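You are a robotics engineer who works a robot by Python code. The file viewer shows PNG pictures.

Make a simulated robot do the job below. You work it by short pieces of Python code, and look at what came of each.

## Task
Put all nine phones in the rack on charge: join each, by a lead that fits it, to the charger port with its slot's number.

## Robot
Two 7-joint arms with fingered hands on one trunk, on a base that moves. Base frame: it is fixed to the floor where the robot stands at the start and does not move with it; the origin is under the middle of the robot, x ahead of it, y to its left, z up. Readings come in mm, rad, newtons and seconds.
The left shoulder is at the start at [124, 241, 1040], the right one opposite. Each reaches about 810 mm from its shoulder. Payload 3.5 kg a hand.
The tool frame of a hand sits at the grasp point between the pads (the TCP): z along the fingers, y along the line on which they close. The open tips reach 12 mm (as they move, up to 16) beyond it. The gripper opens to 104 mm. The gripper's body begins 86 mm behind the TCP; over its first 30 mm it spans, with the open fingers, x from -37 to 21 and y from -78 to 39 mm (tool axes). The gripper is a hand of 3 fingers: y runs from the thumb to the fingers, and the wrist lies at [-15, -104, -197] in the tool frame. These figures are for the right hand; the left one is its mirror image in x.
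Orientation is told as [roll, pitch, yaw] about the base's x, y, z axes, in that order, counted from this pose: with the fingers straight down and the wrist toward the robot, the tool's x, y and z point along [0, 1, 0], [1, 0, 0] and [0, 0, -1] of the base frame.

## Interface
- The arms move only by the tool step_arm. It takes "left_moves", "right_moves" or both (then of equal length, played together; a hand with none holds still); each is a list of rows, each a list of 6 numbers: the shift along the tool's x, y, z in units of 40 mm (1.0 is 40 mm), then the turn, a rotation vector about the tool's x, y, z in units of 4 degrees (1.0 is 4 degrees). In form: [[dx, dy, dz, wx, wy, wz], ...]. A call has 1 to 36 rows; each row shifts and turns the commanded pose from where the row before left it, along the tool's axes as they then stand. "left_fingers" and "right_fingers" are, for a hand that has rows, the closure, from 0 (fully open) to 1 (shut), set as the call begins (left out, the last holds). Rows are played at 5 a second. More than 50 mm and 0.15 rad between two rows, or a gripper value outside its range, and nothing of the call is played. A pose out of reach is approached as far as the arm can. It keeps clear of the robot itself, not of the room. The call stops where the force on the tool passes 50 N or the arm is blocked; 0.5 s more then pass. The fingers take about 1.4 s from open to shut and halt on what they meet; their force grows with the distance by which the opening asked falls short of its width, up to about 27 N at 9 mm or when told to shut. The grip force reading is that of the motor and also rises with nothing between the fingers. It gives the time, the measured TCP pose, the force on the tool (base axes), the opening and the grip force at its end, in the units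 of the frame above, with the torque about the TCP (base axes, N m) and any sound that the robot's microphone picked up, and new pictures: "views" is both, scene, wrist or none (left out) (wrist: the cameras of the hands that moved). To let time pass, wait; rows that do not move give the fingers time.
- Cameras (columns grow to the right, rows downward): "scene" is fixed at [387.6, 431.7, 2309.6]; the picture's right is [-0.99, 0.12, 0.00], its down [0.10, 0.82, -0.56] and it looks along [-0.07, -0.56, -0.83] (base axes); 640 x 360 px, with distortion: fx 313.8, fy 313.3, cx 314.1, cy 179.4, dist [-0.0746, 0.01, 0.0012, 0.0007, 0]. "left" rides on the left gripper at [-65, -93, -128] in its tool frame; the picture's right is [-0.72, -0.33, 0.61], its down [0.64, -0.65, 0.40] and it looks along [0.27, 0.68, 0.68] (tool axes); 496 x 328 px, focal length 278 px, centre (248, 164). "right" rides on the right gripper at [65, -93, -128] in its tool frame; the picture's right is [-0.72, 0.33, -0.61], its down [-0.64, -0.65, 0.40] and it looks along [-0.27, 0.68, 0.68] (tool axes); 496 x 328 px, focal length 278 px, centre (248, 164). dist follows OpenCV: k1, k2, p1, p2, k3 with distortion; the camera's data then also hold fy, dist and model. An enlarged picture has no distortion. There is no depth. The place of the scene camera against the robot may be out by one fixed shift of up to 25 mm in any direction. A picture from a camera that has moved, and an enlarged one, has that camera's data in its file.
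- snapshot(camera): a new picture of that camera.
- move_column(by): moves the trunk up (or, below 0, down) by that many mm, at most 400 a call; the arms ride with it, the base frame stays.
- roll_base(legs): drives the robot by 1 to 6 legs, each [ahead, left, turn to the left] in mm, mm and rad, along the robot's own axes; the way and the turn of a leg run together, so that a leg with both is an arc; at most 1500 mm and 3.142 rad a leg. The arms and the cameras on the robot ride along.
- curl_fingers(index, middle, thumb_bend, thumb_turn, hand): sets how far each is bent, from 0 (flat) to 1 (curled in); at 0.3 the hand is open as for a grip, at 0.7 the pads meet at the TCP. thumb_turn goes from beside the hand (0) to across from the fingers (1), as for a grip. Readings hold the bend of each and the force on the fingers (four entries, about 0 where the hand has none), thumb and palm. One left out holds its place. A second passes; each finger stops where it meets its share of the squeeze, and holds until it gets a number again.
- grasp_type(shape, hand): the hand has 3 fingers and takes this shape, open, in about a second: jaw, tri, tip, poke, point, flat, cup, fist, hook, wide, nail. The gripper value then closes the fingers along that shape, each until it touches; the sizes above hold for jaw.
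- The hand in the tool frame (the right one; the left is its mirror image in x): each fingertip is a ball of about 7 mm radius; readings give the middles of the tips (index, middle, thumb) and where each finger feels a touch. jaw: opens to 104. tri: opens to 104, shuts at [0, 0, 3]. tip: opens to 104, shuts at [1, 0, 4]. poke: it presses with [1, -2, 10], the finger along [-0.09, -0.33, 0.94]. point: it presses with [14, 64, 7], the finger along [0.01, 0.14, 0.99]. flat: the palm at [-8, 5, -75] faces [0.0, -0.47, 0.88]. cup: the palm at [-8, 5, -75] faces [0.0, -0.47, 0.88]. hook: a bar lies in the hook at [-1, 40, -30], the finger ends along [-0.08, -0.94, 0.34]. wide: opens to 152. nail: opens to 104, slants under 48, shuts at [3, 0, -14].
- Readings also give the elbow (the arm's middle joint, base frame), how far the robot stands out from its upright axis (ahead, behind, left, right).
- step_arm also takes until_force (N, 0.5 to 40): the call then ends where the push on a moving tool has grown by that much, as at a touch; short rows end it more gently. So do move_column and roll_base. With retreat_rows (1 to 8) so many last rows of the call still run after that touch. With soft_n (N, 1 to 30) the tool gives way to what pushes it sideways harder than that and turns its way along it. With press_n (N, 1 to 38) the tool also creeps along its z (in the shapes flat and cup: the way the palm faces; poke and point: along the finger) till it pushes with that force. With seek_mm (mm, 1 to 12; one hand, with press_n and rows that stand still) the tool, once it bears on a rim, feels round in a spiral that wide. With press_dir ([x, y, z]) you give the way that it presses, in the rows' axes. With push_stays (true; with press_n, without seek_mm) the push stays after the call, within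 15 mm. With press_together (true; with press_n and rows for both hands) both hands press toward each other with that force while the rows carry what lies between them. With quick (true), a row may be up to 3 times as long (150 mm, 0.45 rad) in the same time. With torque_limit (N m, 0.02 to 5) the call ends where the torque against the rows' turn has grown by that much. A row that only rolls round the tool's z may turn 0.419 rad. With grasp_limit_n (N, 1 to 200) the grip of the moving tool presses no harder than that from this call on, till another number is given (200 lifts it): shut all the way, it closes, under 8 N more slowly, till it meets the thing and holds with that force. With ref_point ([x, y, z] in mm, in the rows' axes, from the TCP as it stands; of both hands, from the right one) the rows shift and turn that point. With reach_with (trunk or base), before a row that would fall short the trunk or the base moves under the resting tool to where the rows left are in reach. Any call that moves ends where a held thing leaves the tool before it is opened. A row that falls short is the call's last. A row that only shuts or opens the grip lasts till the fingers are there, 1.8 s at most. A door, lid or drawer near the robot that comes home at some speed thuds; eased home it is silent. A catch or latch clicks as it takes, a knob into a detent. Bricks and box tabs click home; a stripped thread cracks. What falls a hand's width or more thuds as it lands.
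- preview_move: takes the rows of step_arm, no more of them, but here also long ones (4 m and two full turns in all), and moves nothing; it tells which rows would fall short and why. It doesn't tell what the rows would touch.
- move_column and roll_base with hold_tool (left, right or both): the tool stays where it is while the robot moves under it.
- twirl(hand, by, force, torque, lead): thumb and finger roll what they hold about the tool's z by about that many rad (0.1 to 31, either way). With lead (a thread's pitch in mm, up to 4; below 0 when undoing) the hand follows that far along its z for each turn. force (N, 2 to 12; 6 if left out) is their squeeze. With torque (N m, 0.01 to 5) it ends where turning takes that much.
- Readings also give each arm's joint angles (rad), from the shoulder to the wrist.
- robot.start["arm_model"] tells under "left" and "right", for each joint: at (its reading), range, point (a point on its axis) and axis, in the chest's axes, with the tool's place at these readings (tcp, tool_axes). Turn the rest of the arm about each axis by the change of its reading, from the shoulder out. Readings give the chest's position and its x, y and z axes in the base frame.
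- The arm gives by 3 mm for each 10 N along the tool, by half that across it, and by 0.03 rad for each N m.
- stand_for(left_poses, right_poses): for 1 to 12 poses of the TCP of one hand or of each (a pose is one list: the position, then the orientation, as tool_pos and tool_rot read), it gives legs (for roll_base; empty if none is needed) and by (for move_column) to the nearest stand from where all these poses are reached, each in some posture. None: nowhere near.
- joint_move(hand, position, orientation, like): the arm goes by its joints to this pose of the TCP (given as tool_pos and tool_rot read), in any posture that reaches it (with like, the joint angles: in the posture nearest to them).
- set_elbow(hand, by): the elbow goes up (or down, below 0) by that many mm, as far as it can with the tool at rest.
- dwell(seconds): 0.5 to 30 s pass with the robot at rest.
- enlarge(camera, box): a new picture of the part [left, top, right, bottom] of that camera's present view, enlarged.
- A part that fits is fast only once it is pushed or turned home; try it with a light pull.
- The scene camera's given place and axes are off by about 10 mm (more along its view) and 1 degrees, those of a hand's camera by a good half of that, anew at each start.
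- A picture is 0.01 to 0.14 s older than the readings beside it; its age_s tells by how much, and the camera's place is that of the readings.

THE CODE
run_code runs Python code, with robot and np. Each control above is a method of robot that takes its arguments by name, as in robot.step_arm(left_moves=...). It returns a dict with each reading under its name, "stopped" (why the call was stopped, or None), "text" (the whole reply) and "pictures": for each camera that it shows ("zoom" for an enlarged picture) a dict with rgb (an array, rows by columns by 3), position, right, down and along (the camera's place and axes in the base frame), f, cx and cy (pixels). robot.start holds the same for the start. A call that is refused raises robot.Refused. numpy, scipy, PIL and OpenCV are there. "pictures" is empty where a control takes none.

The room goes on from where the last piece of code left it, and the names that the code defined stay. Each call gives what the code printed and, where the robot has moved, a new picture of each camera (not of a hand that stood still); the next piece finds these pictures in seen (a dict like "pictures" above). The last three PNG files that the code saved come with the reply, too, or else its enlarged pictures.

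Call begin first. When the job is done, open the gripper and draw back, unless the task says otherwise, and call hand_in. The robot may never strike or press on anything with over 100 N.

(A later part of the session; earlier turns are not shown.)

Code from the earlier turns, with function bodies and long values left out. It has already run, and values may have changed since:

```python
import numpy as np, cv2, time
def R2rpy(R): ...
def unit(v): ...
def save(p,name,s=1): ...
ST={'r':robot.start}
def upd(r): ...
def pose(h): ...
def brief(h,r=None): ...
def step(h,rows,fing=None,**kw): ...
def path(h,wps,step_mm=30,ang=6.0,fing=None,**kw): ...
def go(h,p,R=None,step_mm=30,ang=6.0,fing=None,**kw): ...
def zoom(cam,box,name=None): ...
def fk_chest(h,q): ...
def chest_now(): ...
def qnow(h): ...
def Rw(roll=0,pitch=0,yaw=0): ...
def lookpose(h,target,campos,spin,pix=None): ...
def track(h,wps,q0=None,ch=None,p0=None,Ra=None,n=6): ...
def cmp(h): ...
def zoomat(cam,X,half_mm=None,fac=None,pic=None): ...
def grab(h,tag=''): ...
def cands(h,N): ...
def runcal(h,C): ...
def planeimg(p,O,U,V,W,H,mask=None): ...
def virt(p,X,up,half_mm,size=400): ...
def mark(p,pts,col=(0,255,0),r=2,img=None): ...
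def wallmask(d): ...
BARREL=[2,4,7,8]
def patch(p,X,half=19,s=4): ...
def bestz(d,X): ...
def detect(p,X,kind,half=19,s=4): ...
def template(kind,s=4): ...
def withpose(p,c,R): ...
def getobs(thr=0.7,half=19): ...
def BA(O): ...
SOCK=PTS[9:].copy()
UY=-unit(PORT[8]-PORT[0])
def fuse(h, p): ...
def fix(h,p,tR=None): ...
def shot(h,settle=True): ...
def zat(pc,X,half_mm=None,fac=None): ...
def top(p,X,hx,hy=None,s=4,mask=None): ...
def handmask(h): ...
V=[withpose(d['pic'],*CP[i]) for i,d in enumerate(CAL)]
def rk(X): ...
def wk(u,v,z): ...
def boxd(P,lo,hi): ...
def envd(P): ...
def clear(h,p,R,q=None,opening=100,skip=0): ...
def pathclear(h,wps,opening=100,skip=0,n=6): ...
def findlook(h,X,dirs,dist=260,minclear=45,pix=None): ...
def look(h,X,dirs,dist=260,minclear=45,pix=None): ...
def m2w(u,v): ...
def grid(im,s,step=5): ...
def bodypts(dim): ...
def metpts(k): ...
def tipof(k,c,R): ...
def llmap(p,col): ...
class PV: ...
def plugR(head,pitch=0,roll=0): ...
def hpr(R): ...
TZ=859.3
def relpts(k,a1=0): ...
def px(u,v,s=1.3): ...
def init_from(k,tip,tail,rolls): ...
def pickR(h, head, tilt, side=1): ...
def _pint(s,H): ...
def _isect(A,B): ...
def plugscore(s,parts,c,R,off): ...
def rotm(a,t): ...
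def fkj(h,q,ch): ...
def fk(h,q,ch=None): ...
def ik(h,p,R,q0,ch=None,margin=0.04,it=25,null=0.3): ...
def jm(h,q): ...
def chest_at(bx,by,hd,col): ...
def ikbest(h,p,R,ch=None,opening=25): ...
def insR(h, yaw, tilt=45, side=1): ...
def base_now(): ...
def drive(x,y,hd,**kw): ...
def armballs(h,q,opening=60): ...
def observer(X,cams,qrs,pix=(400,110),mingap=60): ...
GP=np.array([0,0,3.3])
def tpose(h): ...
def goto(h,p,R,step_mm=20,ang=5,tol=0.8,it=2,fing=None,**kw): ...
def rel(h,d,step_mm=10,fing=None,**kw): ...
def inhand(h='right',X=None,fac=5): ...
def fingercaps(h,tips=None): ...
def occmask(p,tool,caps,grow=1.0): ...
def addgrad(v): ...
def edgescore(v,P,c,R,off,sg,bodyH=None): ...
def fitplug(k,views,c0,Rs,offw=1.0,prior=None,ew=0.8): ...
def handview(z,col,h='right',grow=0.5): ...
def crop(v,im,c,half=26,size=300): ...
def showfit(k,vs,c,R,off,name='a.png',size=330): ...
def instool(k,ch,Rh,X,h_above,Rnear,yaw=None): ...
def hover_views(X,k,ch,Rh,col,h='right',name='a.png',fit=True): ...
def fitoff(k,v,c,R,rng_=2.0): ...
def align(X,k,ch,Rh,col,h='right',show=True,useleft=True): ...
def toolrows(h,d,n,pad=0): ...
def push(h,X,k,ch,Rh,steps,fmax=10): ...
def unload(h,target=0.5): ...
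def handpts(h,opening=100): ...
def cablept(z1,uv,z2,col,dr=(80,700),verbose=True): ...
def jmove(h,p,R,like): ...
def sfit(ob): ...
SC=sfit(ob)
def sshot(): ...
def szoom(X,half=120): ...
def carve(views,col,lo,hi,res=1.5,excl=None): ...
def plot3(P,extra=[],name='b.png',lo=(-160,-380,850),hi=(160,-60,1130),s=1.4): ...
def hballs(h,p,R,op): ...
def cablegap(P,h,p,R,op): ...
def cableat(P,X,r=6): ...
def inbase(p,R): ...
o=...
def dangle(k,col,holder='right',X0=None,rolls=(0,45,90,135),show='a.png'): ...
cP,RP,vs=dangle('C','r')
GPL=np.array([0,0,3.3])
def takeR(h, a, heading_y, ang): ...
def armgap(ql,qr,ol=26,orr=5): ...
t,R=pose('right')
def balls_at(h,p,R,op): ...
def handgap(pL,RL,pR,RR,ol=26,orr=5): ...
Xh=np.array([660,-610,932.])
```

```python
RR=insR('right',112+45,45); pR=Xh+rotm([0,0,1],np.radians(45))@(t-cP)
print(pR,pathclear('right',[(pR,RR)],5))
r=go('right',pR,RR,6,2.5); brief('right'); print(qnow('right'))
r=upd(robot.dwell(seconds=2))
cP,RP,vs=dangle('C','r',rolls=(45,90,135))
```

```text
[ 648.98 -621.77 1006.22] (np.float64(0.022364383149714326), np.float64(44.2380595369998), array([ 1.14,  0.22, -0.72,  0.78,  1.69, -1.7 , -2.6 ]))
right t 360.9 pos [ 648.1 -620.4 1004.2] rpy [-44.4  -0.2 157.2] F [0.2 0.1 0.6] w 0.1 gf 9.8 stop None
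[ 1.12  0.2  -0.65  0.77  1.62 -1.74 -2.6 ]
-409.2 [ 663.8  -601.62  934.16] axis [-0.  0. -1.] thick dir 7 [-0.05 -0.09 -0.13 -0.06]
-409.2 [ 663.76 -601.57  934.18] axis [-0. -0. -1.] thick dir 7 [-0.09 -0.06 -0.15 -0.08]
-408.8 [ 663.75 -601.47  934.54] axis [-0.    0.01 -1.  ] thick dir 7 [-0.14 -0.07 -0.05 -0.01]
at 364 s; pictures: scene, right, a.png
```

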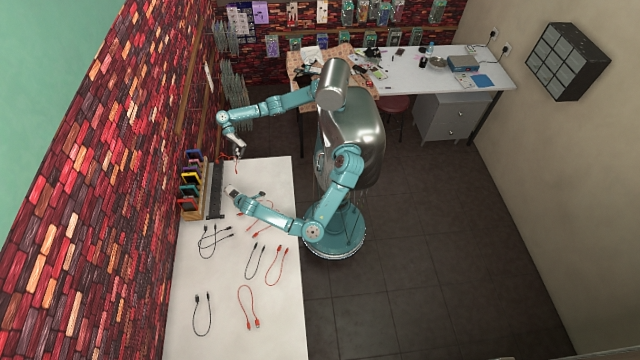

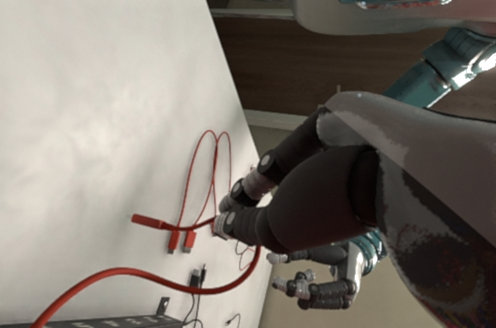

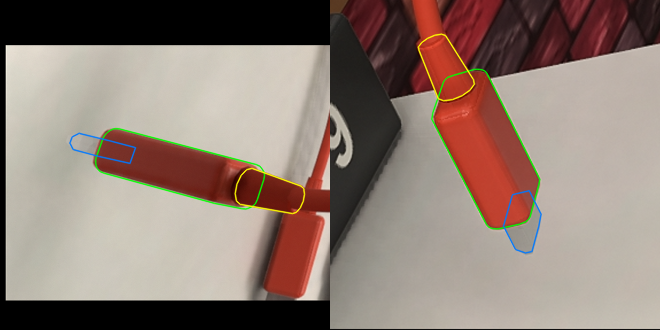

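```python
RL=takeR('left',RP[:,0],-138,55); pL=cP+[0,0,2]-RL@GPL
wps=[(pL-RL[:,2]*80+[0,0,-15],RL),(pL-RL[:,2]*35+[0,0,-5],RL),(pL,RL)]
print(pathclear('left',wps,26),handgap(pL,RL,*pose('right')))
r=go('left',*wps[0],20); r=goto('left',*wps[1],12); r=goto('left',pL,RL,6,it=2); brief('left'); print(qnow('left'),r['left_fingertips'])
def two(h,X=None,f1=5,f2=6):
    o='left' if h=='right' else 'right'; p1=shot(h); t,R=p1['tool']; X=t+R@[5 if h=='right' else -5,0,8] if X is None else X
    z1=zat(p1,X,fac=f1); z2=zat(shot(o,False),X,fac=f2); z2['tool']=z1['tool']; return z1,z2
za,zb=two('left',f2=4); t,R=za['tool']
save(np.hstack([mark(z,[t+R@GPL],img=PV(z,'r').draw('C',cP,RP)) for z in (za,zb)]),'a.png')
```

```text
(np.float64(0.0029649447990525374), np.float64(68.03583819558662), array([ 0.91,  0.13, -0.79,  0.91,  1.69, -1.13, -2.54])) (np.float64(19.04267980088978), (np.int64(6), np.int64(0)))
left t 372.7 pos [ 662.1 -599.   937.9] rpy [  54.9   -0.1 -137.8] F [ 0.3 -0.2  0.8] w 26.4 gf 0.0 stop None
[ 0.9   0.12 -0.75  0.92  1.65 -1.14 -2.53] [[0.2, 20.4, 4.1], [8.5, -4.0, -47.2], [-0.6, -20.9, 3.2]]
at 373 s; pictures: scene, left, a.png
```

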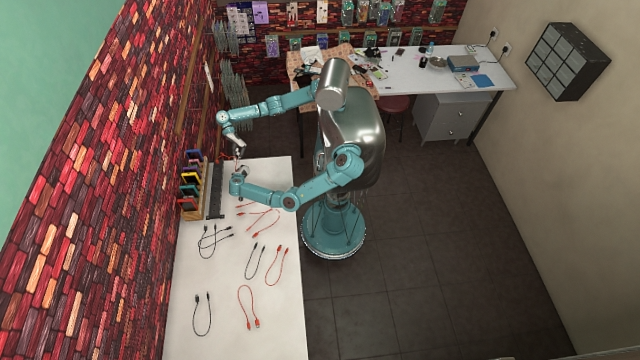

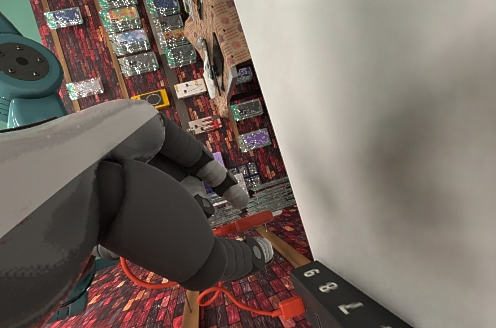

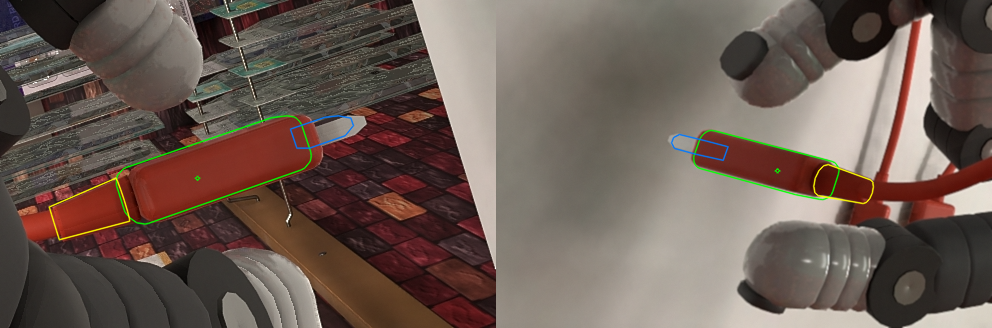

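```python
r=rel('left',[0,0,-1.2])
r=step('left',[[0.0]*6]*4,1.0,grasp_limit_n=3); brief('left'); print(r['left_finger forces'],r['left_fingertips'])
za,zb=two('left',f2=4)
r=step('left',[[0.0]*6]*4,1.0,grasp_limit_n=200); brief('left'); print(r['left_finger forces'],r['left_fingertips'])
zc,zd=two('left',f2=4)
save(np.vstack([np.hstack([za['rgb'],zb['rgb']]),np.hstack([zc['rgb'],zd['rgb']])]),'a.png')
```

```text
left t 375.7 pos [ 662.1 -600.1  936.9] rpy [  54.9   -0.1 -137.8] F [ 0.4 -0.2  1.1] w 0.0 gf 3.0 stop None
[3.8, 0.1, 0.0, 0.0, 3.8, 0.0] [[-1.7, 5.4, 4.2], [9.2, -3.4, -52.6], [0.2, -12.6, 2.7]]
left t 377.2 pos [ 662.1 -600.1  936.8] rpy [  54.9   -0.1 -137.8] F [-0.8 -0.5 -0.2] w 0.0 gf 27.0 stop None
[26.3, 0.0, 0.0, 0.1, 26.3, 0.0] [[-1.4, 4.3, 4.1], [9.8, -2.3, -57.0], [-0.4, -10.4, 3.2]]
at 378 s; pictures: scene, left, a.png
```

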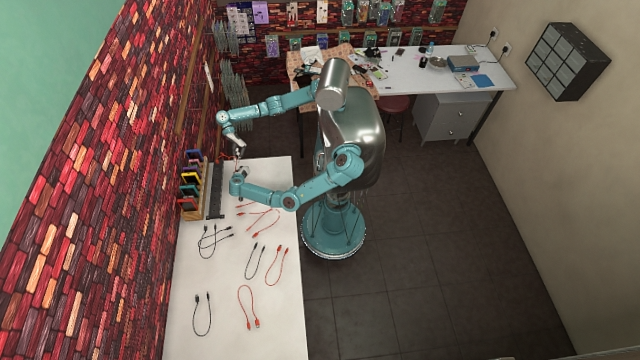

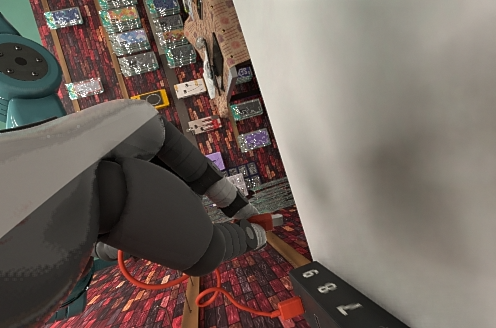

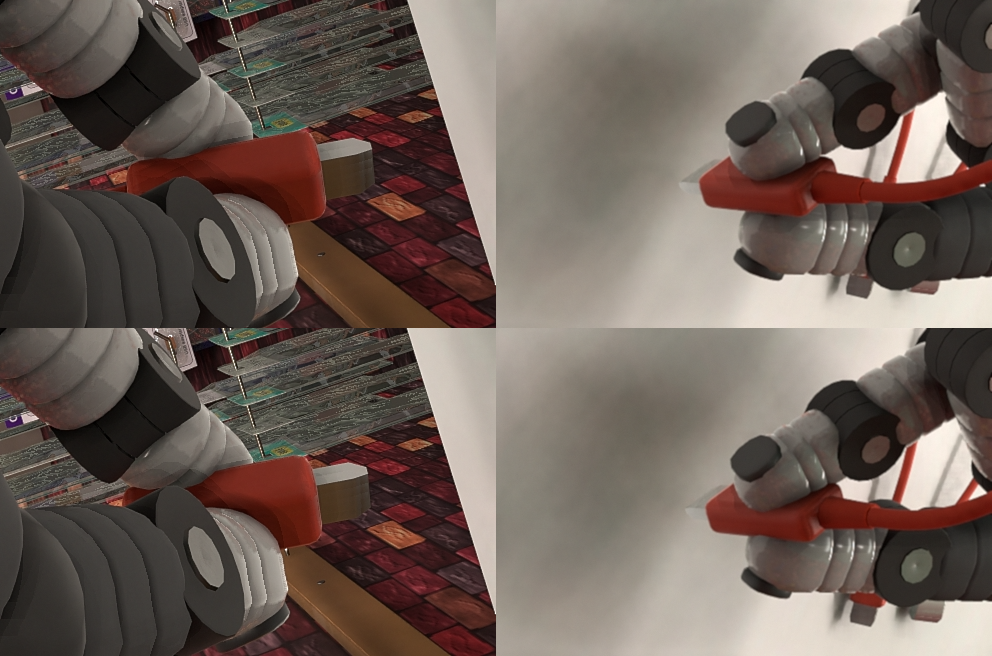

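```python
HV=[handview(zc,'r','left'),handview(zd,'r','left')]
r=step('right',[[0.0]*6]*4,0.62); t,R=pose('right')
r=go('right',t-R[:,2]*30+R[:,0]*5,None,6); 
z1=zat(shot('left'),t,fac=1.3); z2=szoom(t,110)
r=go('right',t-R[:,2]*75+R[:,0]*5+[-20,0,0],None,8)
z3=szoom(t,110)
save(np.hstack([z2['rgb'][:,100:540],z3['rgb'][:,100:540]]),'a.png')
```

```text
at 383 s; pictures: scene, right, a.png
```

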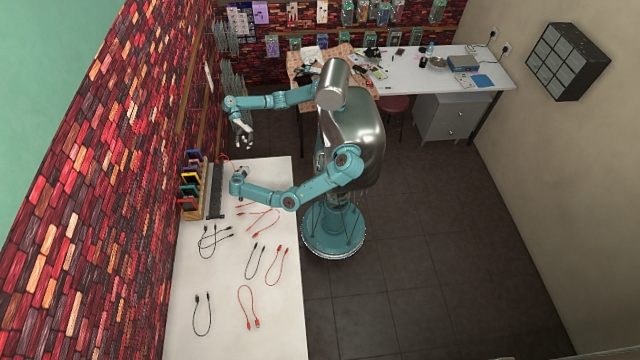

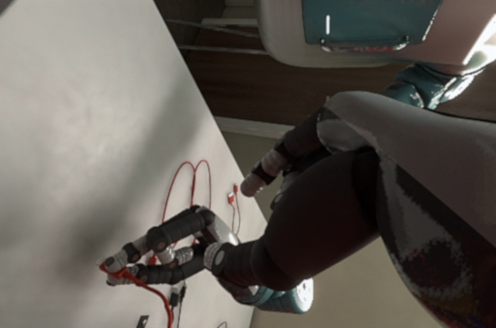

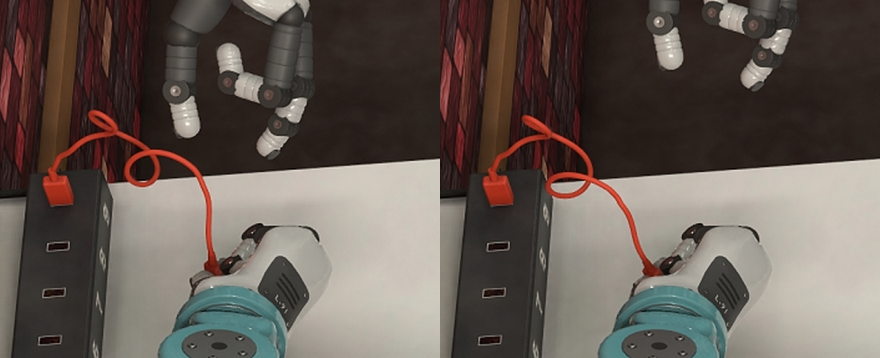

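```python
zs=withpose(zoom('scene',[170,0,330,170]),*SC)
pts=[wk(183,v,z) for v in range(-300,-1300,-100) for z in (1100,)]
im=mark(zs,pts,(0,255,0),2)
im=mark(zs,[wk(20,v,1100) for v in range(-300,-1300,-100)],(0,255,255),2,im)
w1=planeimg(V[5],wk(175,-250,1400),-UY,(0,0,-1),900,700)[0]
w2=planeimg(zs,wk(175,-250,1400),-UY,(0,0,-1),900,700)[0]
save(im,'a.png',1.5); save(np.hstack([w1,w2]),'b.png',0.7)
```

```text
at 383 s; pictures: a.png, b.png
```

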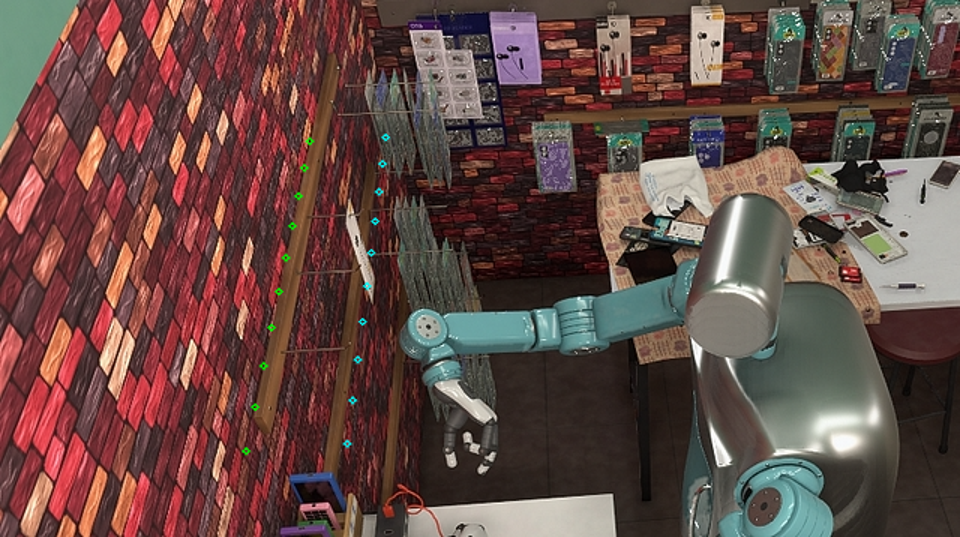

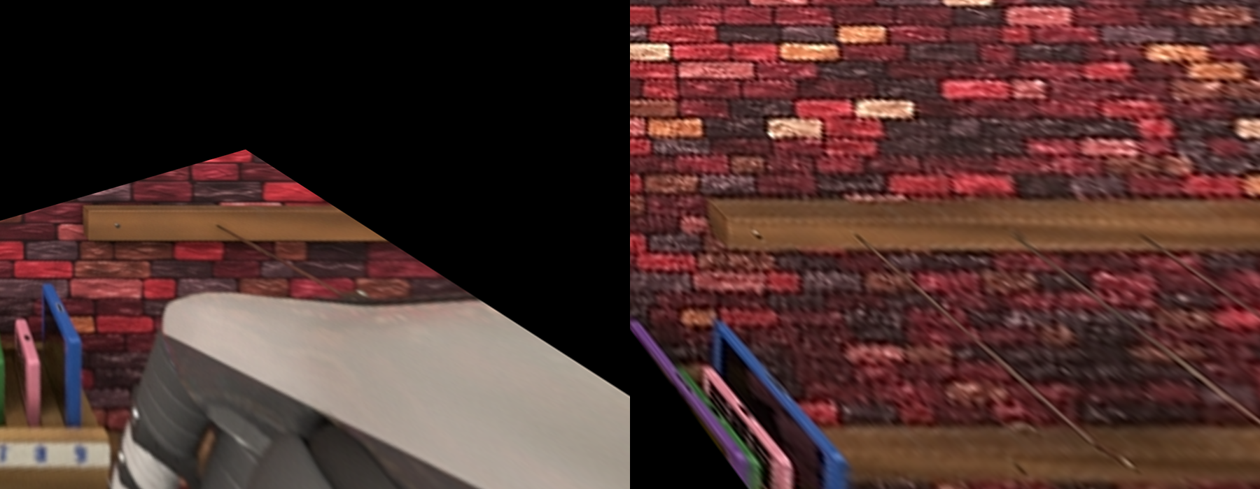

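```python
lib15=r'''
def envd(P):
    Q=rk(P); ds=[183-Q[:,0], boxd(Q,(-410,-348,0),(185,900,TZ)), boxd(Q,(-25,-330,TZ),(25,26,897.3)), boxd(Q,(52,-335,TZ),(155,30,937))]
    for i in range(9):
        w=23 if i+1 in BARREL else 36
        ds.append(boxd(Q,(105-w,-38*i-7,TZ),(105+w,-38*i+7,SOCK[i][2])))
    ds.append(boxd(Q,(160,-1500,1055),(185,-365,1110))); ds.append(boxd(Q,(0,-1500,500),(185,-520,1150))); ds.append(boxd(Q,(-110,-1700,0),(185,-950,1150)))
    return np.min(ds,0)
def other(h): return 'left' if h=='right' else 'right'
def gap2(h,q,qo,op=30):
    A,a=armballs(h,q,op); B,b=armballs(other(h),qo,20)
    return (np.linalg.norm(A[:,None]-B[None],axis=2)-a[:,None]-b[None]).min()
def observer(h,X,cams,qos,pix=None,mingap=50,minclear=60,spins=range(-90,91,30)):
    out=[]; pix=pix or ((385,130) if h=='left' else (111,130))
    for cam in cams:
        for spin in spins:
            p,R=lookpose(h,X,np.array(cam,float),spin,pix)
            if clear(h,p,R,None,30)<minclear: continue
            e,cl,q=pathclear(h,[(p,R)],30,n=6)
            if e>2 or cl<min(minclear,clear(h,*pose(h),None,30))-10: continue
            gp=min(gap2(h,q,qo) for qo in qos)
            if gp>mingap: out.append((min(jm(h,q),0.6)-0.05*np.linalg.norm(q-qnow(h)),gp,p,R,cam,spin))
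    out.sort(key=lambda a:-a[0])
    for a in out[:3]: print('obs',round(a[0],2),round(a[1]),a[2],np.degrees(R2rpy(a[3])),a[4],a[5])
    return out
'''
open('lib15.py','w').write(lib15); exec(lib15)
pR,RR=inbase([400,-360,1120],Rw(25,-15,20)); print(pathclear('right',[(pR,RR)],40))
r=go('right',pR,RR,25)
r=go('left',pose('left')[0]+[0,0,15],takeR('left',np.array([0,0,-1.]),-100,55),8,3)
drive(102,-790,-0.25,hold_tool='left'); brief('left'); brief('right'); print(qnow('left'))
RLs=insR('left',-90,55); qL=track('left',[(SOCK[8]+[-80,0,60],RLs),(SOCK[8]+[0,0,20],RLs)]); print(qL)
Xp=pose('left')[0]
o=observer('right',Xp,[Xp+[-150,-270,130],Xp+[-100,-290,130],Xp+[-220,-220,130]],[qnow('left')])
```

```text
(np.float64(0.036140354673456734), np.float64(104.24435001539328), array([-0.54,  1.25,  0.74,  2.01,  1.94, -0.93, -0.17]))
STOPPED stopped in row 13 (left hand): the held thing left the tool; the commanded pose is now the measured one
base [105.1, -782.0, -0.249] None
left t 396.7 pos [ 661.9 -598.8  951.7] rpy [  55.1    0.  -100.2] F [0.3 0.3 1.1] w 0.0 gf 27.3 stop None
right t 396.7 pos [  490.8 -1118.1  1088.2] rpy [-19.2 -29.8  83.5] F [0.1 0.2 0.3] w 39.7 gf 0.1 stop None
[ 0.09  1.08 -0.36  1.86  1.58 -0.4  -1.83]
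(array([ 1.32,  0.33, -0.64,  0.52,  1.3 , -1.01, -1.69]), np.float64(0.008485176432019027))
obs 0.43 130 [ 539.98 -758.42  968.62] [89.48 59.39  6.22] [ 561.9 -888.8 1081.7] 90
obs 0.41 138 [ 550.87 -768.98  944.64] [69.37 27.86 -3.27] [ 511.9 -868.8 1081.7] 60
obs 0.41 139 [ 572.77 -779.52  946.76] [72.64 34.14  5.54] [ 561.9 -888.8 1081.7] 60
at 397 s; pictures: scene, right, left
```

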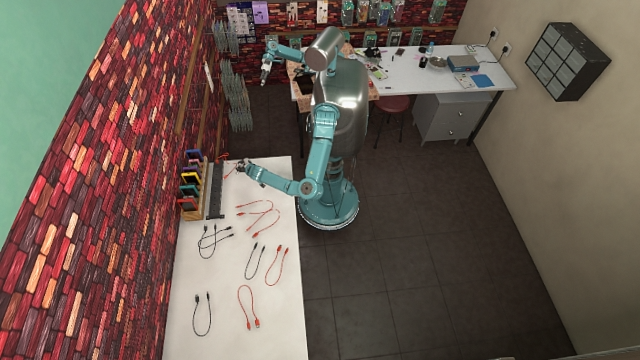

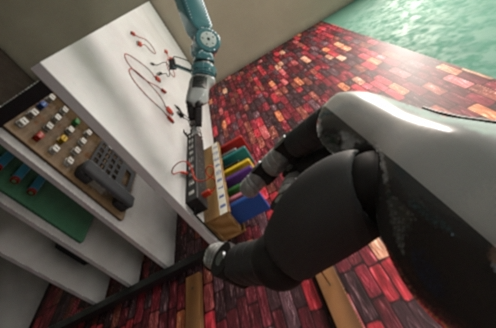

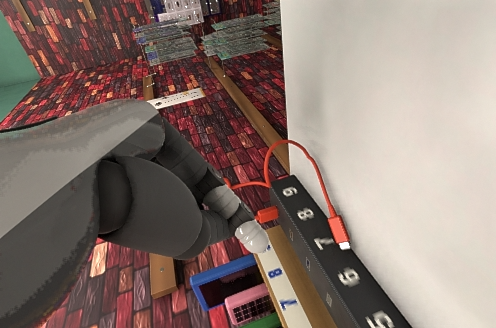

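```python
print(ST['r']['left_fingertips'],ST['r']['left_bend'])
r=step('left',[[0.0]*6]*3,0.75,grasp_limit_n=8)
t,R=pose('left'); r=go('left',t+[-50,40,60],None,15)
Xm=np.array([740,-690,900.])
o=observer('right',Xm,[Xm+[-200,-150,260],Xm+[-260,-100,230],Xm+[-120,-220,260]],[qnow('left')])
r=go('right',o[0][2],o[0][3],fing=0.76)
o=observer('left',Xm,[Xm+[-200,260,200],Xm+[-260,220,200]],[qnow('right')])
r=go('left',o[0][2],o[0][3])
def survey(Xm,col,half=100,box=(110,110,70)):
    v1=zat(shot('right'),Xm,half_mm=half); v2=zat(shot('left',False),Xm,half_mm=half); v3=szoom(Xm,half)
    lo=Xm-box; lo[2]=TZ+1; P=carve([v1,v2,v3],col,lo,Xm+box+np.array([0,0,50])); print(len(P))
    save(np.hstack([v1['rgb'],v2['rgb'],v3['rgb'][15:343,90:550]]),'a.png'); return P,(v1,v2,v3)
CAB,VS=survey(Xm,'r'); plot3(CAB,lo=(-160,-420,850),hi=(160,-100,1130))
```

```text
[[-5.3, -19.4, -8.1], [8.2, -1.3, -58.1], [4.4, 11.8, -6.4]] [0.78, 1.0, 0.83, 1.0]
obs 0.41 247 [ 621.65 -859.87  993.41] [ 44.36  39.31 -20.08] [ 620. -910. 1160.] 60
obs 0.36 210 [ 595.45 -827.17 1008.99] [ 42.68  59.98 -43.23] [ 620. -910. 1160.] 90
obs 0.33 237 [ 649.31 -855.6  1025.55] [13.63 -5.29  7.63] [ 540. -840. 1160.] 0
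obs 0.57 296 [ 684.32 -530.78 1088.64] [ 48.44 -13.53 -90.28] [ 540. -430. 1100.] 90
obs 0.48 334 [ 697.78 -496.2  1057.15] [ 24.13 -24.84 -66.26] [ 540. -430. 1100.] 60
obs 0.41 362 [ 689.79 -470.95 1016.33] [ -4.05 -24.78 -38.35] [ 540. -430. 1100.] 30
7781
at 407 s; pictures: scene, right, left, a.png, b.png
```

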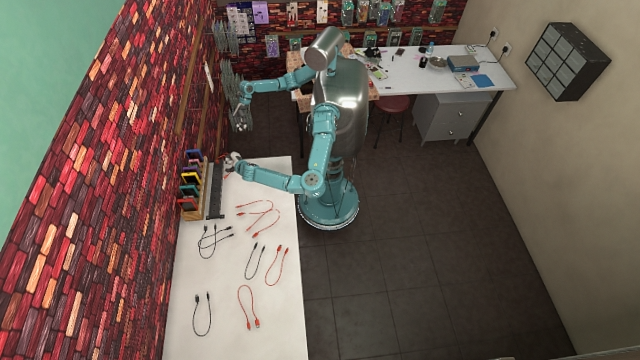

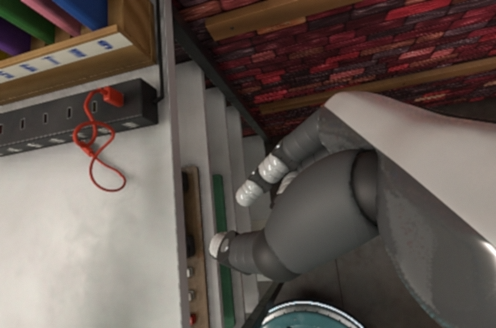

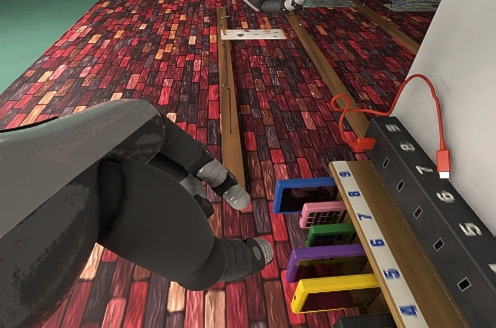

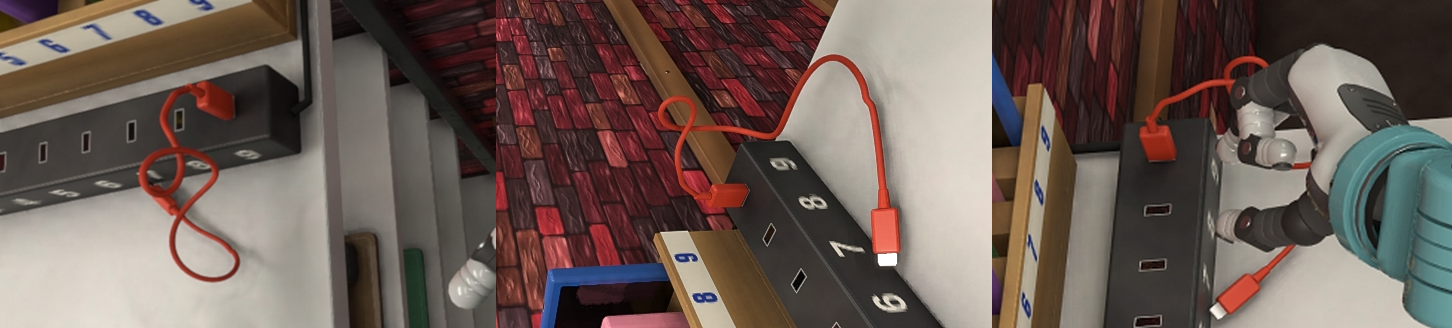

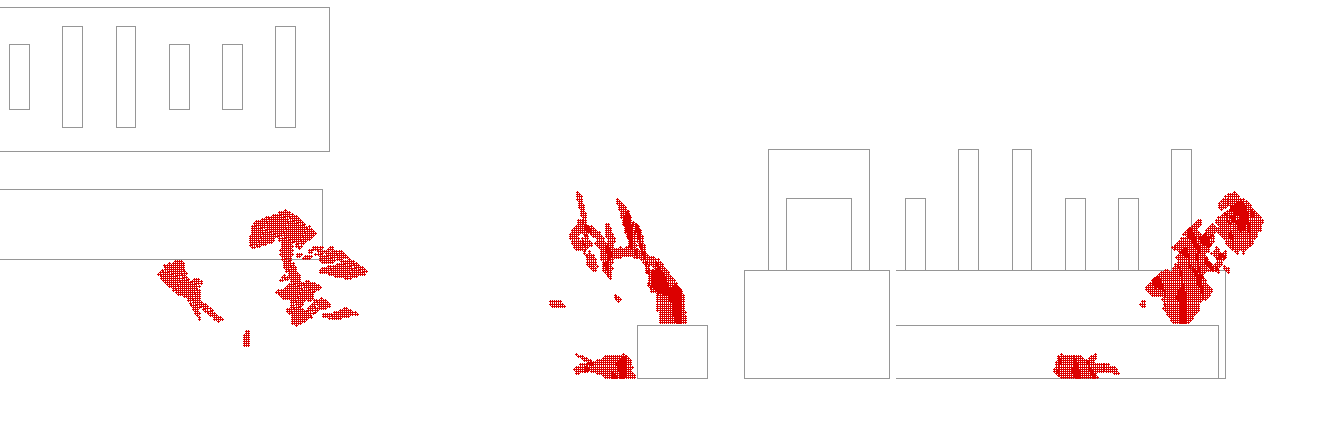

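```python
def trace(z1,pts,z2,col,z3=None,zmax=1060):
    out=[]
    for uv in pts:
        c=cablept(z1,uv,z2,col,dr=(150,520),verbose=False); c=[(X,l) for X,l in c if X[2]<zmax and l<25]
        print(uv,[(np.round(rk(X)).astype(int).tolist(),l) for X,l in c]); out.append(c)
    return out
T=trace(VS[0],[(180,218),(200,232),(222,245),(238,265),(220,280),(195,275),(175,255),(175,228),(195,200),(215,172)],VS[1],'r')
```

```text
(180, 218) [([-102, -378, 1017], np.float64(0.5)), ([-99, -372, 1011], np.float64(0.25)), ([-97, -366, 1005], np.float64(15.75)), ([-95, -360, 999], np.float64(0.25)), ([-73, -300, 936], np.float64(1.75)), ([-66, -280, 916], np.float64(9.0)), ([-48, -232, 866], np.float64(11.75))]
(200, 232) [([-95, -342, 964], np.float64(13.75)), ([-90, -327, 947], np.float64(6.0)), ([-78, -289, 904], np.float64(4.0)), ([-67, -255, 866], np.float64(4.0))]
(222, 245) [([-104, -360, 972], np.float64(12.25)), ([-102, -353, 963], np.float64(3.5)), ([-101, -349, 959], np.float64(0.75)), ([-85, -298, 897], np.float64(4.25)), ([-77, -271, 865], np.float64(4.0))]
(238, 265) [([-110, -350, 951], np.float64(6.75)), ([-107, -335, 932], np.float64(13.0)), ([-102, -314, 906], np.float64(14.5)), ([-98, -300, 889], np.float64(3.0)), ([-95, -288, 873], np.float64(5.25))]
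(220, 280) [([-114, -330, 940], np.float64(15.25)), ([-109, -308, 915], np.float64(18.5)), ([-107, -296, 900], np.float64(0.25)), ([-105, -286, 888], np.float64(14.75))]
(195, 275) [([-113, -331, 955], np.float64(9.5)), ([-109, -313, 936], np.float64(6.75)), ([-108, -309, 931], np.float64(3.25)), ([-105, -291, 912], np.float64(3.0)), ([-104, -289, 909], np.float64(3.5)), ([-103, -284, 904], np.float64(2.5)), ([-100, -267, 885], np.float64(3.75))]
(175, 255) [([-107, -338, 974], np.float64(12.5)), ([-101, -316, 952], np.float64(15.5)), ([-84, -248, 881], np.float64(3.5))]
(175, 228) [([-91, -326, 963], np.float64(1.5)), ([-89, -321, 958], np.float64(2.5)), ([-63, -239, 873], np.float64(4.0))]
(195, 200) [([-99, -385, 1016], np.float64(1.0)), ([-94, -372, 1003], np.float64(16.25)), ([-60, -288, 910], np.float64(9.25)), ([-40, -239, 857], np.float64(12.25))]
(215, 172) [([-93, -400, 1023], np.float64(1.5)), ([-79, -373, 991], np.float64(16.5)), ([-73, -361, 978], np.float64(21.25)), ([-57, -330, 942], np.float64(12.25)), ([-48, -312, 921], np.float64(22.25))]
at 407 s; pictures: none, as the robot has not moved
```

```python
o=observer('left',Xm,[Xm+[-260,280,220],Xm+[-300,240,200]],[qnow('right')],spins=(-30,0,30))
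r=go('left',o[0][2],o[0][3])
v4=zat(shot('left'),Xm,half_mm=100); v5=szoom(Xm,100)
CAB=carve([VS[0],VS[1],v4,v5],'r',(620,-800,TZ+1),(800,-590,1020)); print(len(CAB))
save(np.hstack([v4['rgb'],v5['rgb'][15:343,90:550]]),'a.png'); plot3(CAB,lo=(-160,-420,850),hi=(160,-100,1130))
```

```text
obs 0.29 388 [ 636.84 -440.74 1045.38] [ -0.5  -26.94 -36.72] [ 480. -410. 1120.] 30
obs 0.2 364 [ 605.47 -462.7  1040.23] [  5.48 -30.08 -34.19] [ 440. -450. 1100.] 30
obs 0.19 399 [ 611.6  -432.19 1004.66] [-26.22 -16.68 -11.75] [ 480. -410. 1120.] 0
8443
at 410 s; pictures: scene, left, a.png, b.png
```

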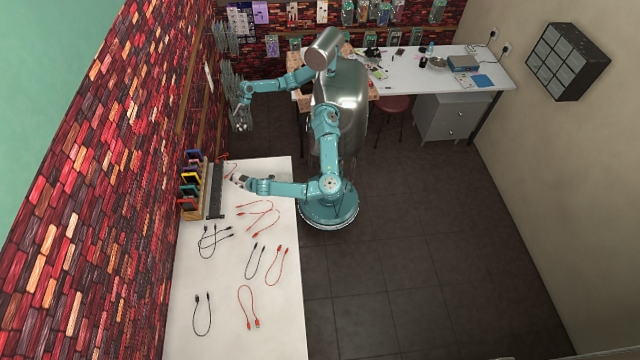

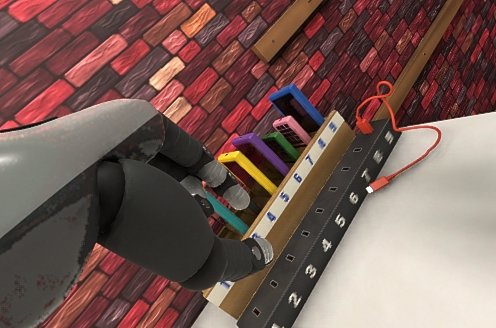

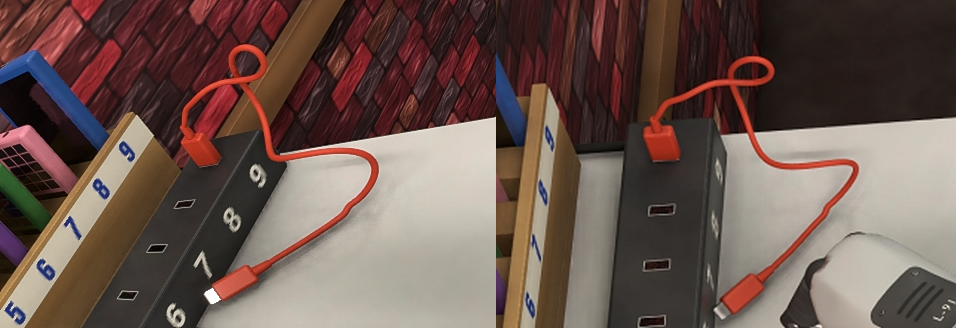

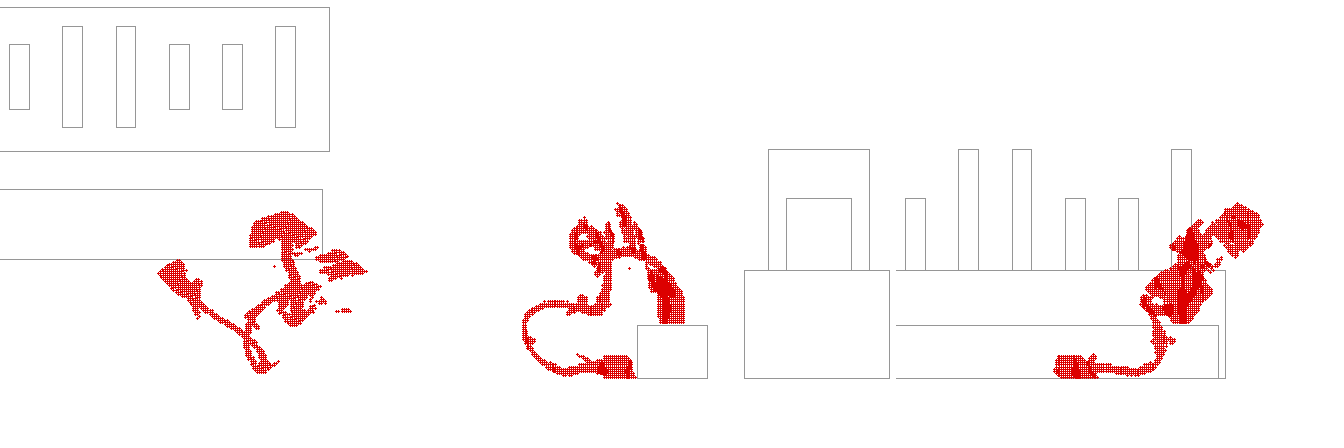

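```python
Xc,dc=cableat(CAB,wk(-106,-288,894),5); print(Xc,rk(Xc),dc)
def cordpinch(Xc,yaw,tilt,h='right',side=1,op=0.76,P=None):
    Rc=insR(h,yaw,tilt,side); pc_=Xc-Rc@GP
    wps=[(pc_-Rc[:,2]*90+[0,0,25],Rc),(pc_-Rc[:,2]*35,Rc),(pc_,Rc)]; e,cl,q=pathclear(h,wps,24); print('path',round(e,1),round(cl),q,'gap',round(gap2(h,q,qnow(other(h)))))
    if P is not None: print([round(float(cablegap(P,h,pc_-Rc[:,2]*d,Rc,24)),1) for d in (0,15,30,45,60)])
    if e>3 or cl<2: return None
    r=go(h,*wps[0],25,fing=op); r=goto(h,*wps[1],15,it=1); r=goto(h,pc_,Rc,6,it=1); brief(h)
    if r['stopped']: return None
    za,zb=two(h,f1=3.5); t,R=za['tool']; im=[mark(za,[t+R@GP])]
    r=step(h,[[0.0]*6]*4,1.0,grasp_limit_n=6); brief(h); print(r[h+'_finger forces'],r[h+'_fingertips'])
    za,zb=two(h,f1=3.5); im.append(za['rgb']); return im
im=cordpinch(Xc,95,58,P=CAB)
if im:
    r=rel('right',[-8,5,40],6); z=zat(shot('left'),Xc+[20,20,10],half_mm=80); save(np.hstack(im+[z['rgb']]),'a.png')
```

```text
[ 670.17 -683.61  893.2 ] [-105.19 -287.58  893.2 ] [-0.09  0.22  0.97]
path 21.0 25 [ 1.2  -0.36 -1.68  0.54  1.77 -0.48 -1.43] gap 208
[1.5, 7.6, 17.1, 29.7, 43.6]
at 410 s; pictures: none, as the robot has not moved
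```

```python
def tuck(h,z=1120,fing=None):
    s=1 if h=='left' else -1; p,R=inbase([390,s*340,z],Rw(-s*25,-15,-s*15)); t,R0_=pose(h)
    wps=[(p,R)] if t[2]>1050 else [(t+[0,0,70],R0_),(p,R)]
    e,cl,q=pathclear(h,wps,30)
    if cl<min(25,clear(h,t,R0_,None,30)-2): print('tuck: low clearance',cl); return
    return path(h,wps,28,fing=fing)
tuck('left'); tuck('right')
drive(102,-620,0.0)
o=observer('left',Xc,[Xc+[-200,280,200],Xc+[-150,300,200]],[qnow('right')],spins=(-30,0,30)); r=go('left',o[0][2],o[0][3])
im=cordpinch(Xc,95,58,P=CAB)
if im:
    r=rel('right',[-8,5,40],6); z=zat(shot('left'),Xc+[20,20,10],half_mm=80); save(np.hstack(im+[z['rgb']]),'a.png')
```

```text
base [103.8, -625.3, -0.008] None
obs -0.01 497 [ 618.65 -450.49 1010.33] [ -5.57 -25.66 -39.08] [ 470.17 -403.61 1093.2 ] 30
obs -0.06 521 [ 591.44 -441.79  970.94] [-29.97 -13.63 -15.38] [ 470.17 -403.61 1093.2 ] 0
path 0.0 25 [ 0.8   0.37 -0.89  1.33  1.14 -0.86 -1.33] gap 180
[1.5, 7.6, 17.1, 29.7, 43.6]
right t 430.5 pos [ 668.9 -684.3  897.6] rpy [-32.1   0.   95.1] F [-0.6  1.  -0.7] w 24.3 gf 0.0 stop None
right t 433.1 pos [ 668.9 -684.2  897.5] rpy [-32.1   0.   94.9] F [-0.1 -1.   0. ] w 0.0 gf 6.4 stop None
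[0.1, 0.0, 0.0, 0.0, 0.0, 0.0] [[1.0, 7.9, 5.4], [-7.6, -4.2, -52.0], [0.0, -6.4, 4.2]]
at 437 s; pictures: scene, right, left, a.png
```

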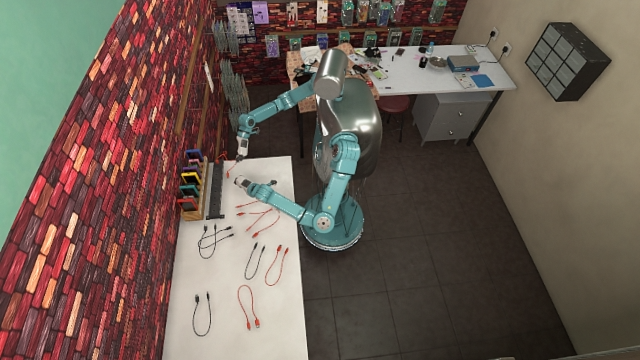

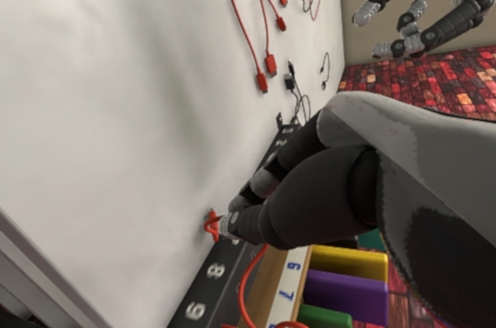

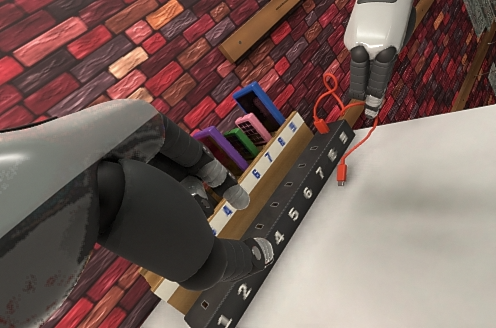

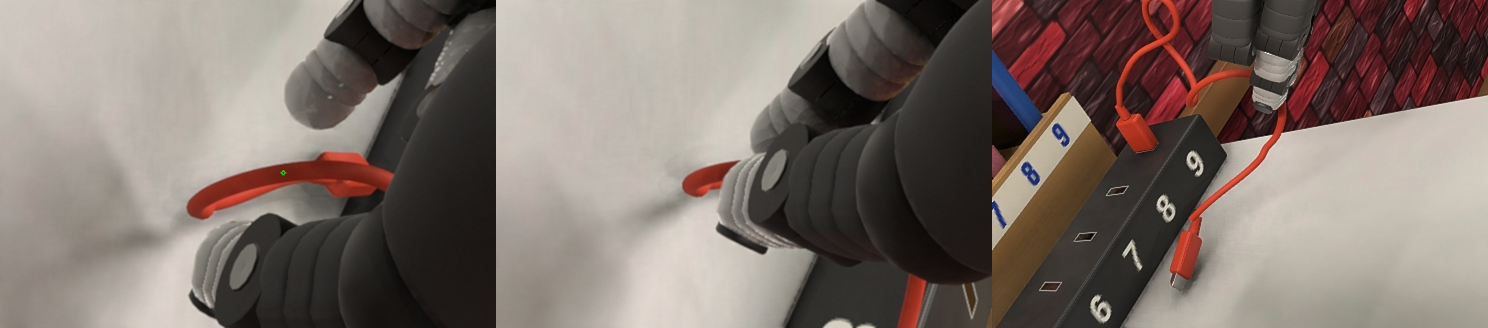

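```python
r=go('right',[640,-655,1030],None,8); brief('right'); r=upd(robot.dwell(seconds=2))
X=pose('right')[0]+[20,15,-90]
za=zat(shot('right'),X,half_mm=70); zb=zat(shot('left',False),X,half_mm=100)
save(np.hstack([za['rgb'],zb['rgb']]),'b.png')
cP,RP,vs=dangle('C','r',X0=X)
```

```text
right t 441.8 pos [ 639.5 -657.9 1032.3] rpy [-32.1   0.   94.8] F [ 0.2 -0.9 -0.1] w 0.0 gf 5.8 stop None
-551.1 [ 675.49 -642.99  927.38] axis [-0.  0. -1.] thick dir 100 [0.07 0.06 0.11 0.06]
-551.1 [ 675.49 -643.    927.39] axis [-0.  0. -1.] thick dir 100 [0.07 0.05 0.11 0.08]
-510.1 [ 674.99 -642.29  928.  ] axis [-0.04  0.05 -1.  ] thick dir 135 [ 0.07 -0.03  0.12  0.02]
-510.1 [ 674.95 -642.28  927.99] axis [-0.04  0.05 -1.  ] thick dir 135 [0.1  0.01 0.09 0.02]
at 445 s; pictures: scene, right, b.png, a.png
```

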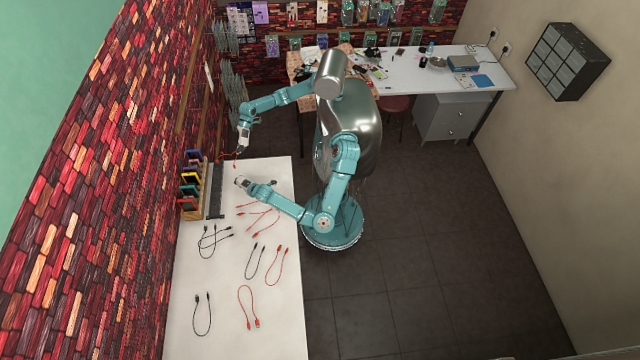

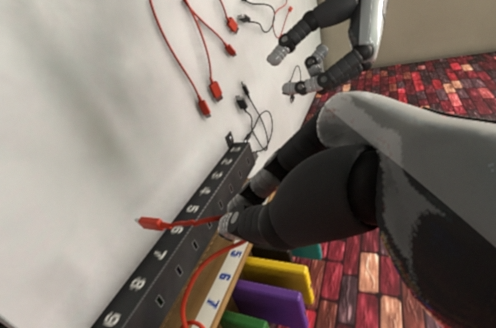

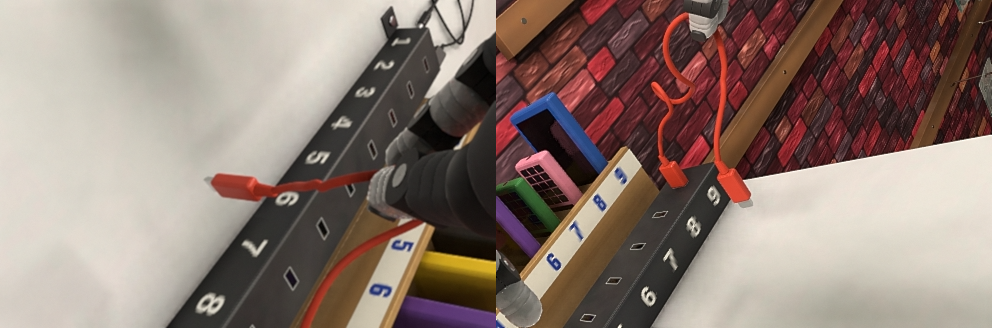

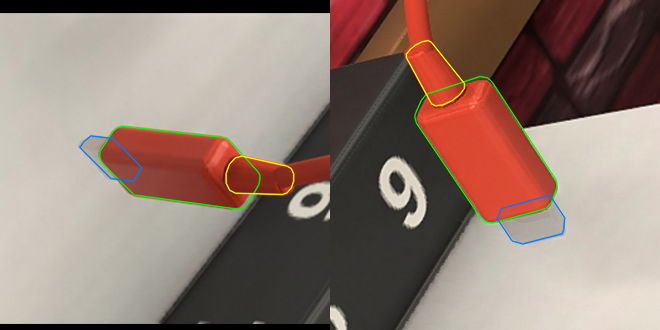

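```python
def takeopts(cP,RP,yaws,angs,dz=1.5):
    for yaw in yaws:
        for ang in angs:
            RL=takeR('left',RP[:,0],yaw,ang); pL=cP+[0,0,dz]-RL@GPL
            wps=[(pL-RL[:,2]*80+[0,0,-15],RL),(pL-RL[:,2]*35+[0,0,-5],RL),(pL,RL)]; e,cl,q=pathclear('left',wps,26,n=4)
            print(yaw,ang,'e',round(e,1),'cl',round(cl),'jm',round(jm('left',q),2),'gap',round(min(handgap(p,R,*pose('right'))[0] for p,R in wps)),round(gap2('left',q,qnow('right'))))
takeopts(cP,RP,(-95,-105,-115,-125),(45,55,62))
```

```text
-95 45 e 0.0 cl 61 jm 0.69 gap 1 1
-95 55 e 0.0 cl 61 jm 0.72 gap 19 19
-95 62 e 0.0 cl 48 jm 0.72 gap 31 31
-105 45 e 0.0 cl 61 jm 0.7 gap 2 1
-105 55 e 0.0 cl 61 jm 0.77 gap 20 18
-105 62 e 0.0 cl 48 jm 0.81 gap 32 31
-115 45 e 0.0 cl 61 jm 0.67 gap 3 0
-115 55 e 0.0 cl 61 jm 0.72 gap 21 18
-115 62 e 0.0 cl 48 jm 0.76 gap 33 31
-125 45 e 0.0 cl 61 jm 0.61 gap 6 1
-125 55 e 0.0 cl 61 jm 0.65 gap 23 19
-125 62 e 0.0 cl 48 jm 0.52 gap 36 32
at 445 s; pictures: none, as the robot has not moved
```

```python
def take(k,col,cP,RP,yaw,ang,dz=1.5,N=6,refit=True):
    RL=takeR('left',RP[:,0],yaw,ang); pL=cP+[0,0,dz]-RL@GPL
    wps=[(pL-RL[:,2]*80+[0,0,-15],RL),(pL-RL[:,2]*30+[0,0,-4],RL),(pL,RL)]
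    pre=(wps[0][0]+[-10,70,0],RL); e,cl,q=pathclear('left',[pre]+wps,26,n=4)
    if e>3 or cl<10: print('no path',e,cl); return None
    r=path('left',[pre,wps[0]],20,fing=0.76); r=goto('left',*wps[1],12,it=1); r=goto('left',pL,RL,6,it=1)
    if r['stopped']: return None
    for it in range(2):
        za,zb=two('left',f2=5); t,R=za['tool']
        vs=[PV(z,col,occmask(z,za['tool'],fingercaps('left'),0.5)) for z in (za,zb)]
        s,c,Rp,off=fitplug(k,vs,cP,[RP])[0]; e=c+[0,0,dz]-(t+R@GPL); print('centre err (tool)',R.T@e,'axis',Rp[:,0],off.ravel())
        if np.linalg.norm(e)>6 or np.linalg.norm((R.T@e)[[0,2]])<0.8 or it==1: break
        r=step('left',toolrows('left',e,2,1))
    im=showfit(k,vs,c,Rp,off,None)
    if np.linalg.norm(e)>6: save(im,'a.png'); return None
    r=step('left',[[0.0]*6]*4,1.0,grasp_limit_n=N); brief('left'); print(r['left_finger forces'],r['left_fingertips'])
    return im
im=take('C','r',cP,RP,-100,56)
if im is not None:
    ims=[]
    for i in range(3):
        za,zb=two('left',f2=5); ims.append(np.vstack([za['rgb'],zb['rgb']])); r=upd(robot.dwell(seconds=6)); print(r['left_grip_width'],r['left_finger forces'],r['left_fingertips'])
    save(im,'b.png'); save(np.hstack(ims),'a.png',0.9)
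```

```text
centre err (tool) [-0.26 -1.31 -1.15] axis [-0.03  0.02 -1.  ] [ 0.47 -0.5   0.51  0.15]
centre err (tool) [0.11 0.91 0.27] axis [-0.02  0.01 -1.  ] [ 0.3  -0.22  0.32  0.17]
left t 457.5 pos [ 672.1 -640.6  930. ] rpy [  55.9    0.  -100. ] F [-1.   0.5  0. ] w 3.2 gf 6.2 stop None
[4.8, 0.0, 0.0, 0.1, 4.8, 0.1] [[-1.4, 4.2, 4.8], [8.9, -3.6, -54.2], [-0.1, -9.6, 2.7]]
3.0 [4.6, 0.1, 0.1, 0.1, 4.7, 0.0] [[-1.4, 4.2, 4.8], [8.5, -2.9, -59.0], [-0.1, -9.6, 2.7]]
2.3 [4.7, 0.0, 0.0, 0.1, 4.7, 0.0] [[-1.2, 5.3, 4.8], [8.5, -2.9, -59.0], [0.7, -9.6, 1.6]]
2.3 [4.5, 0.0, 0.1, 0.0, 4.6, 0.1] [[-1.2, 5.3, 4.8], [8.5, -2.9, -59.0], [0.3, -10.7, 2.1]]
at 477 s; pictures: scene, left, b.png, a.png
```

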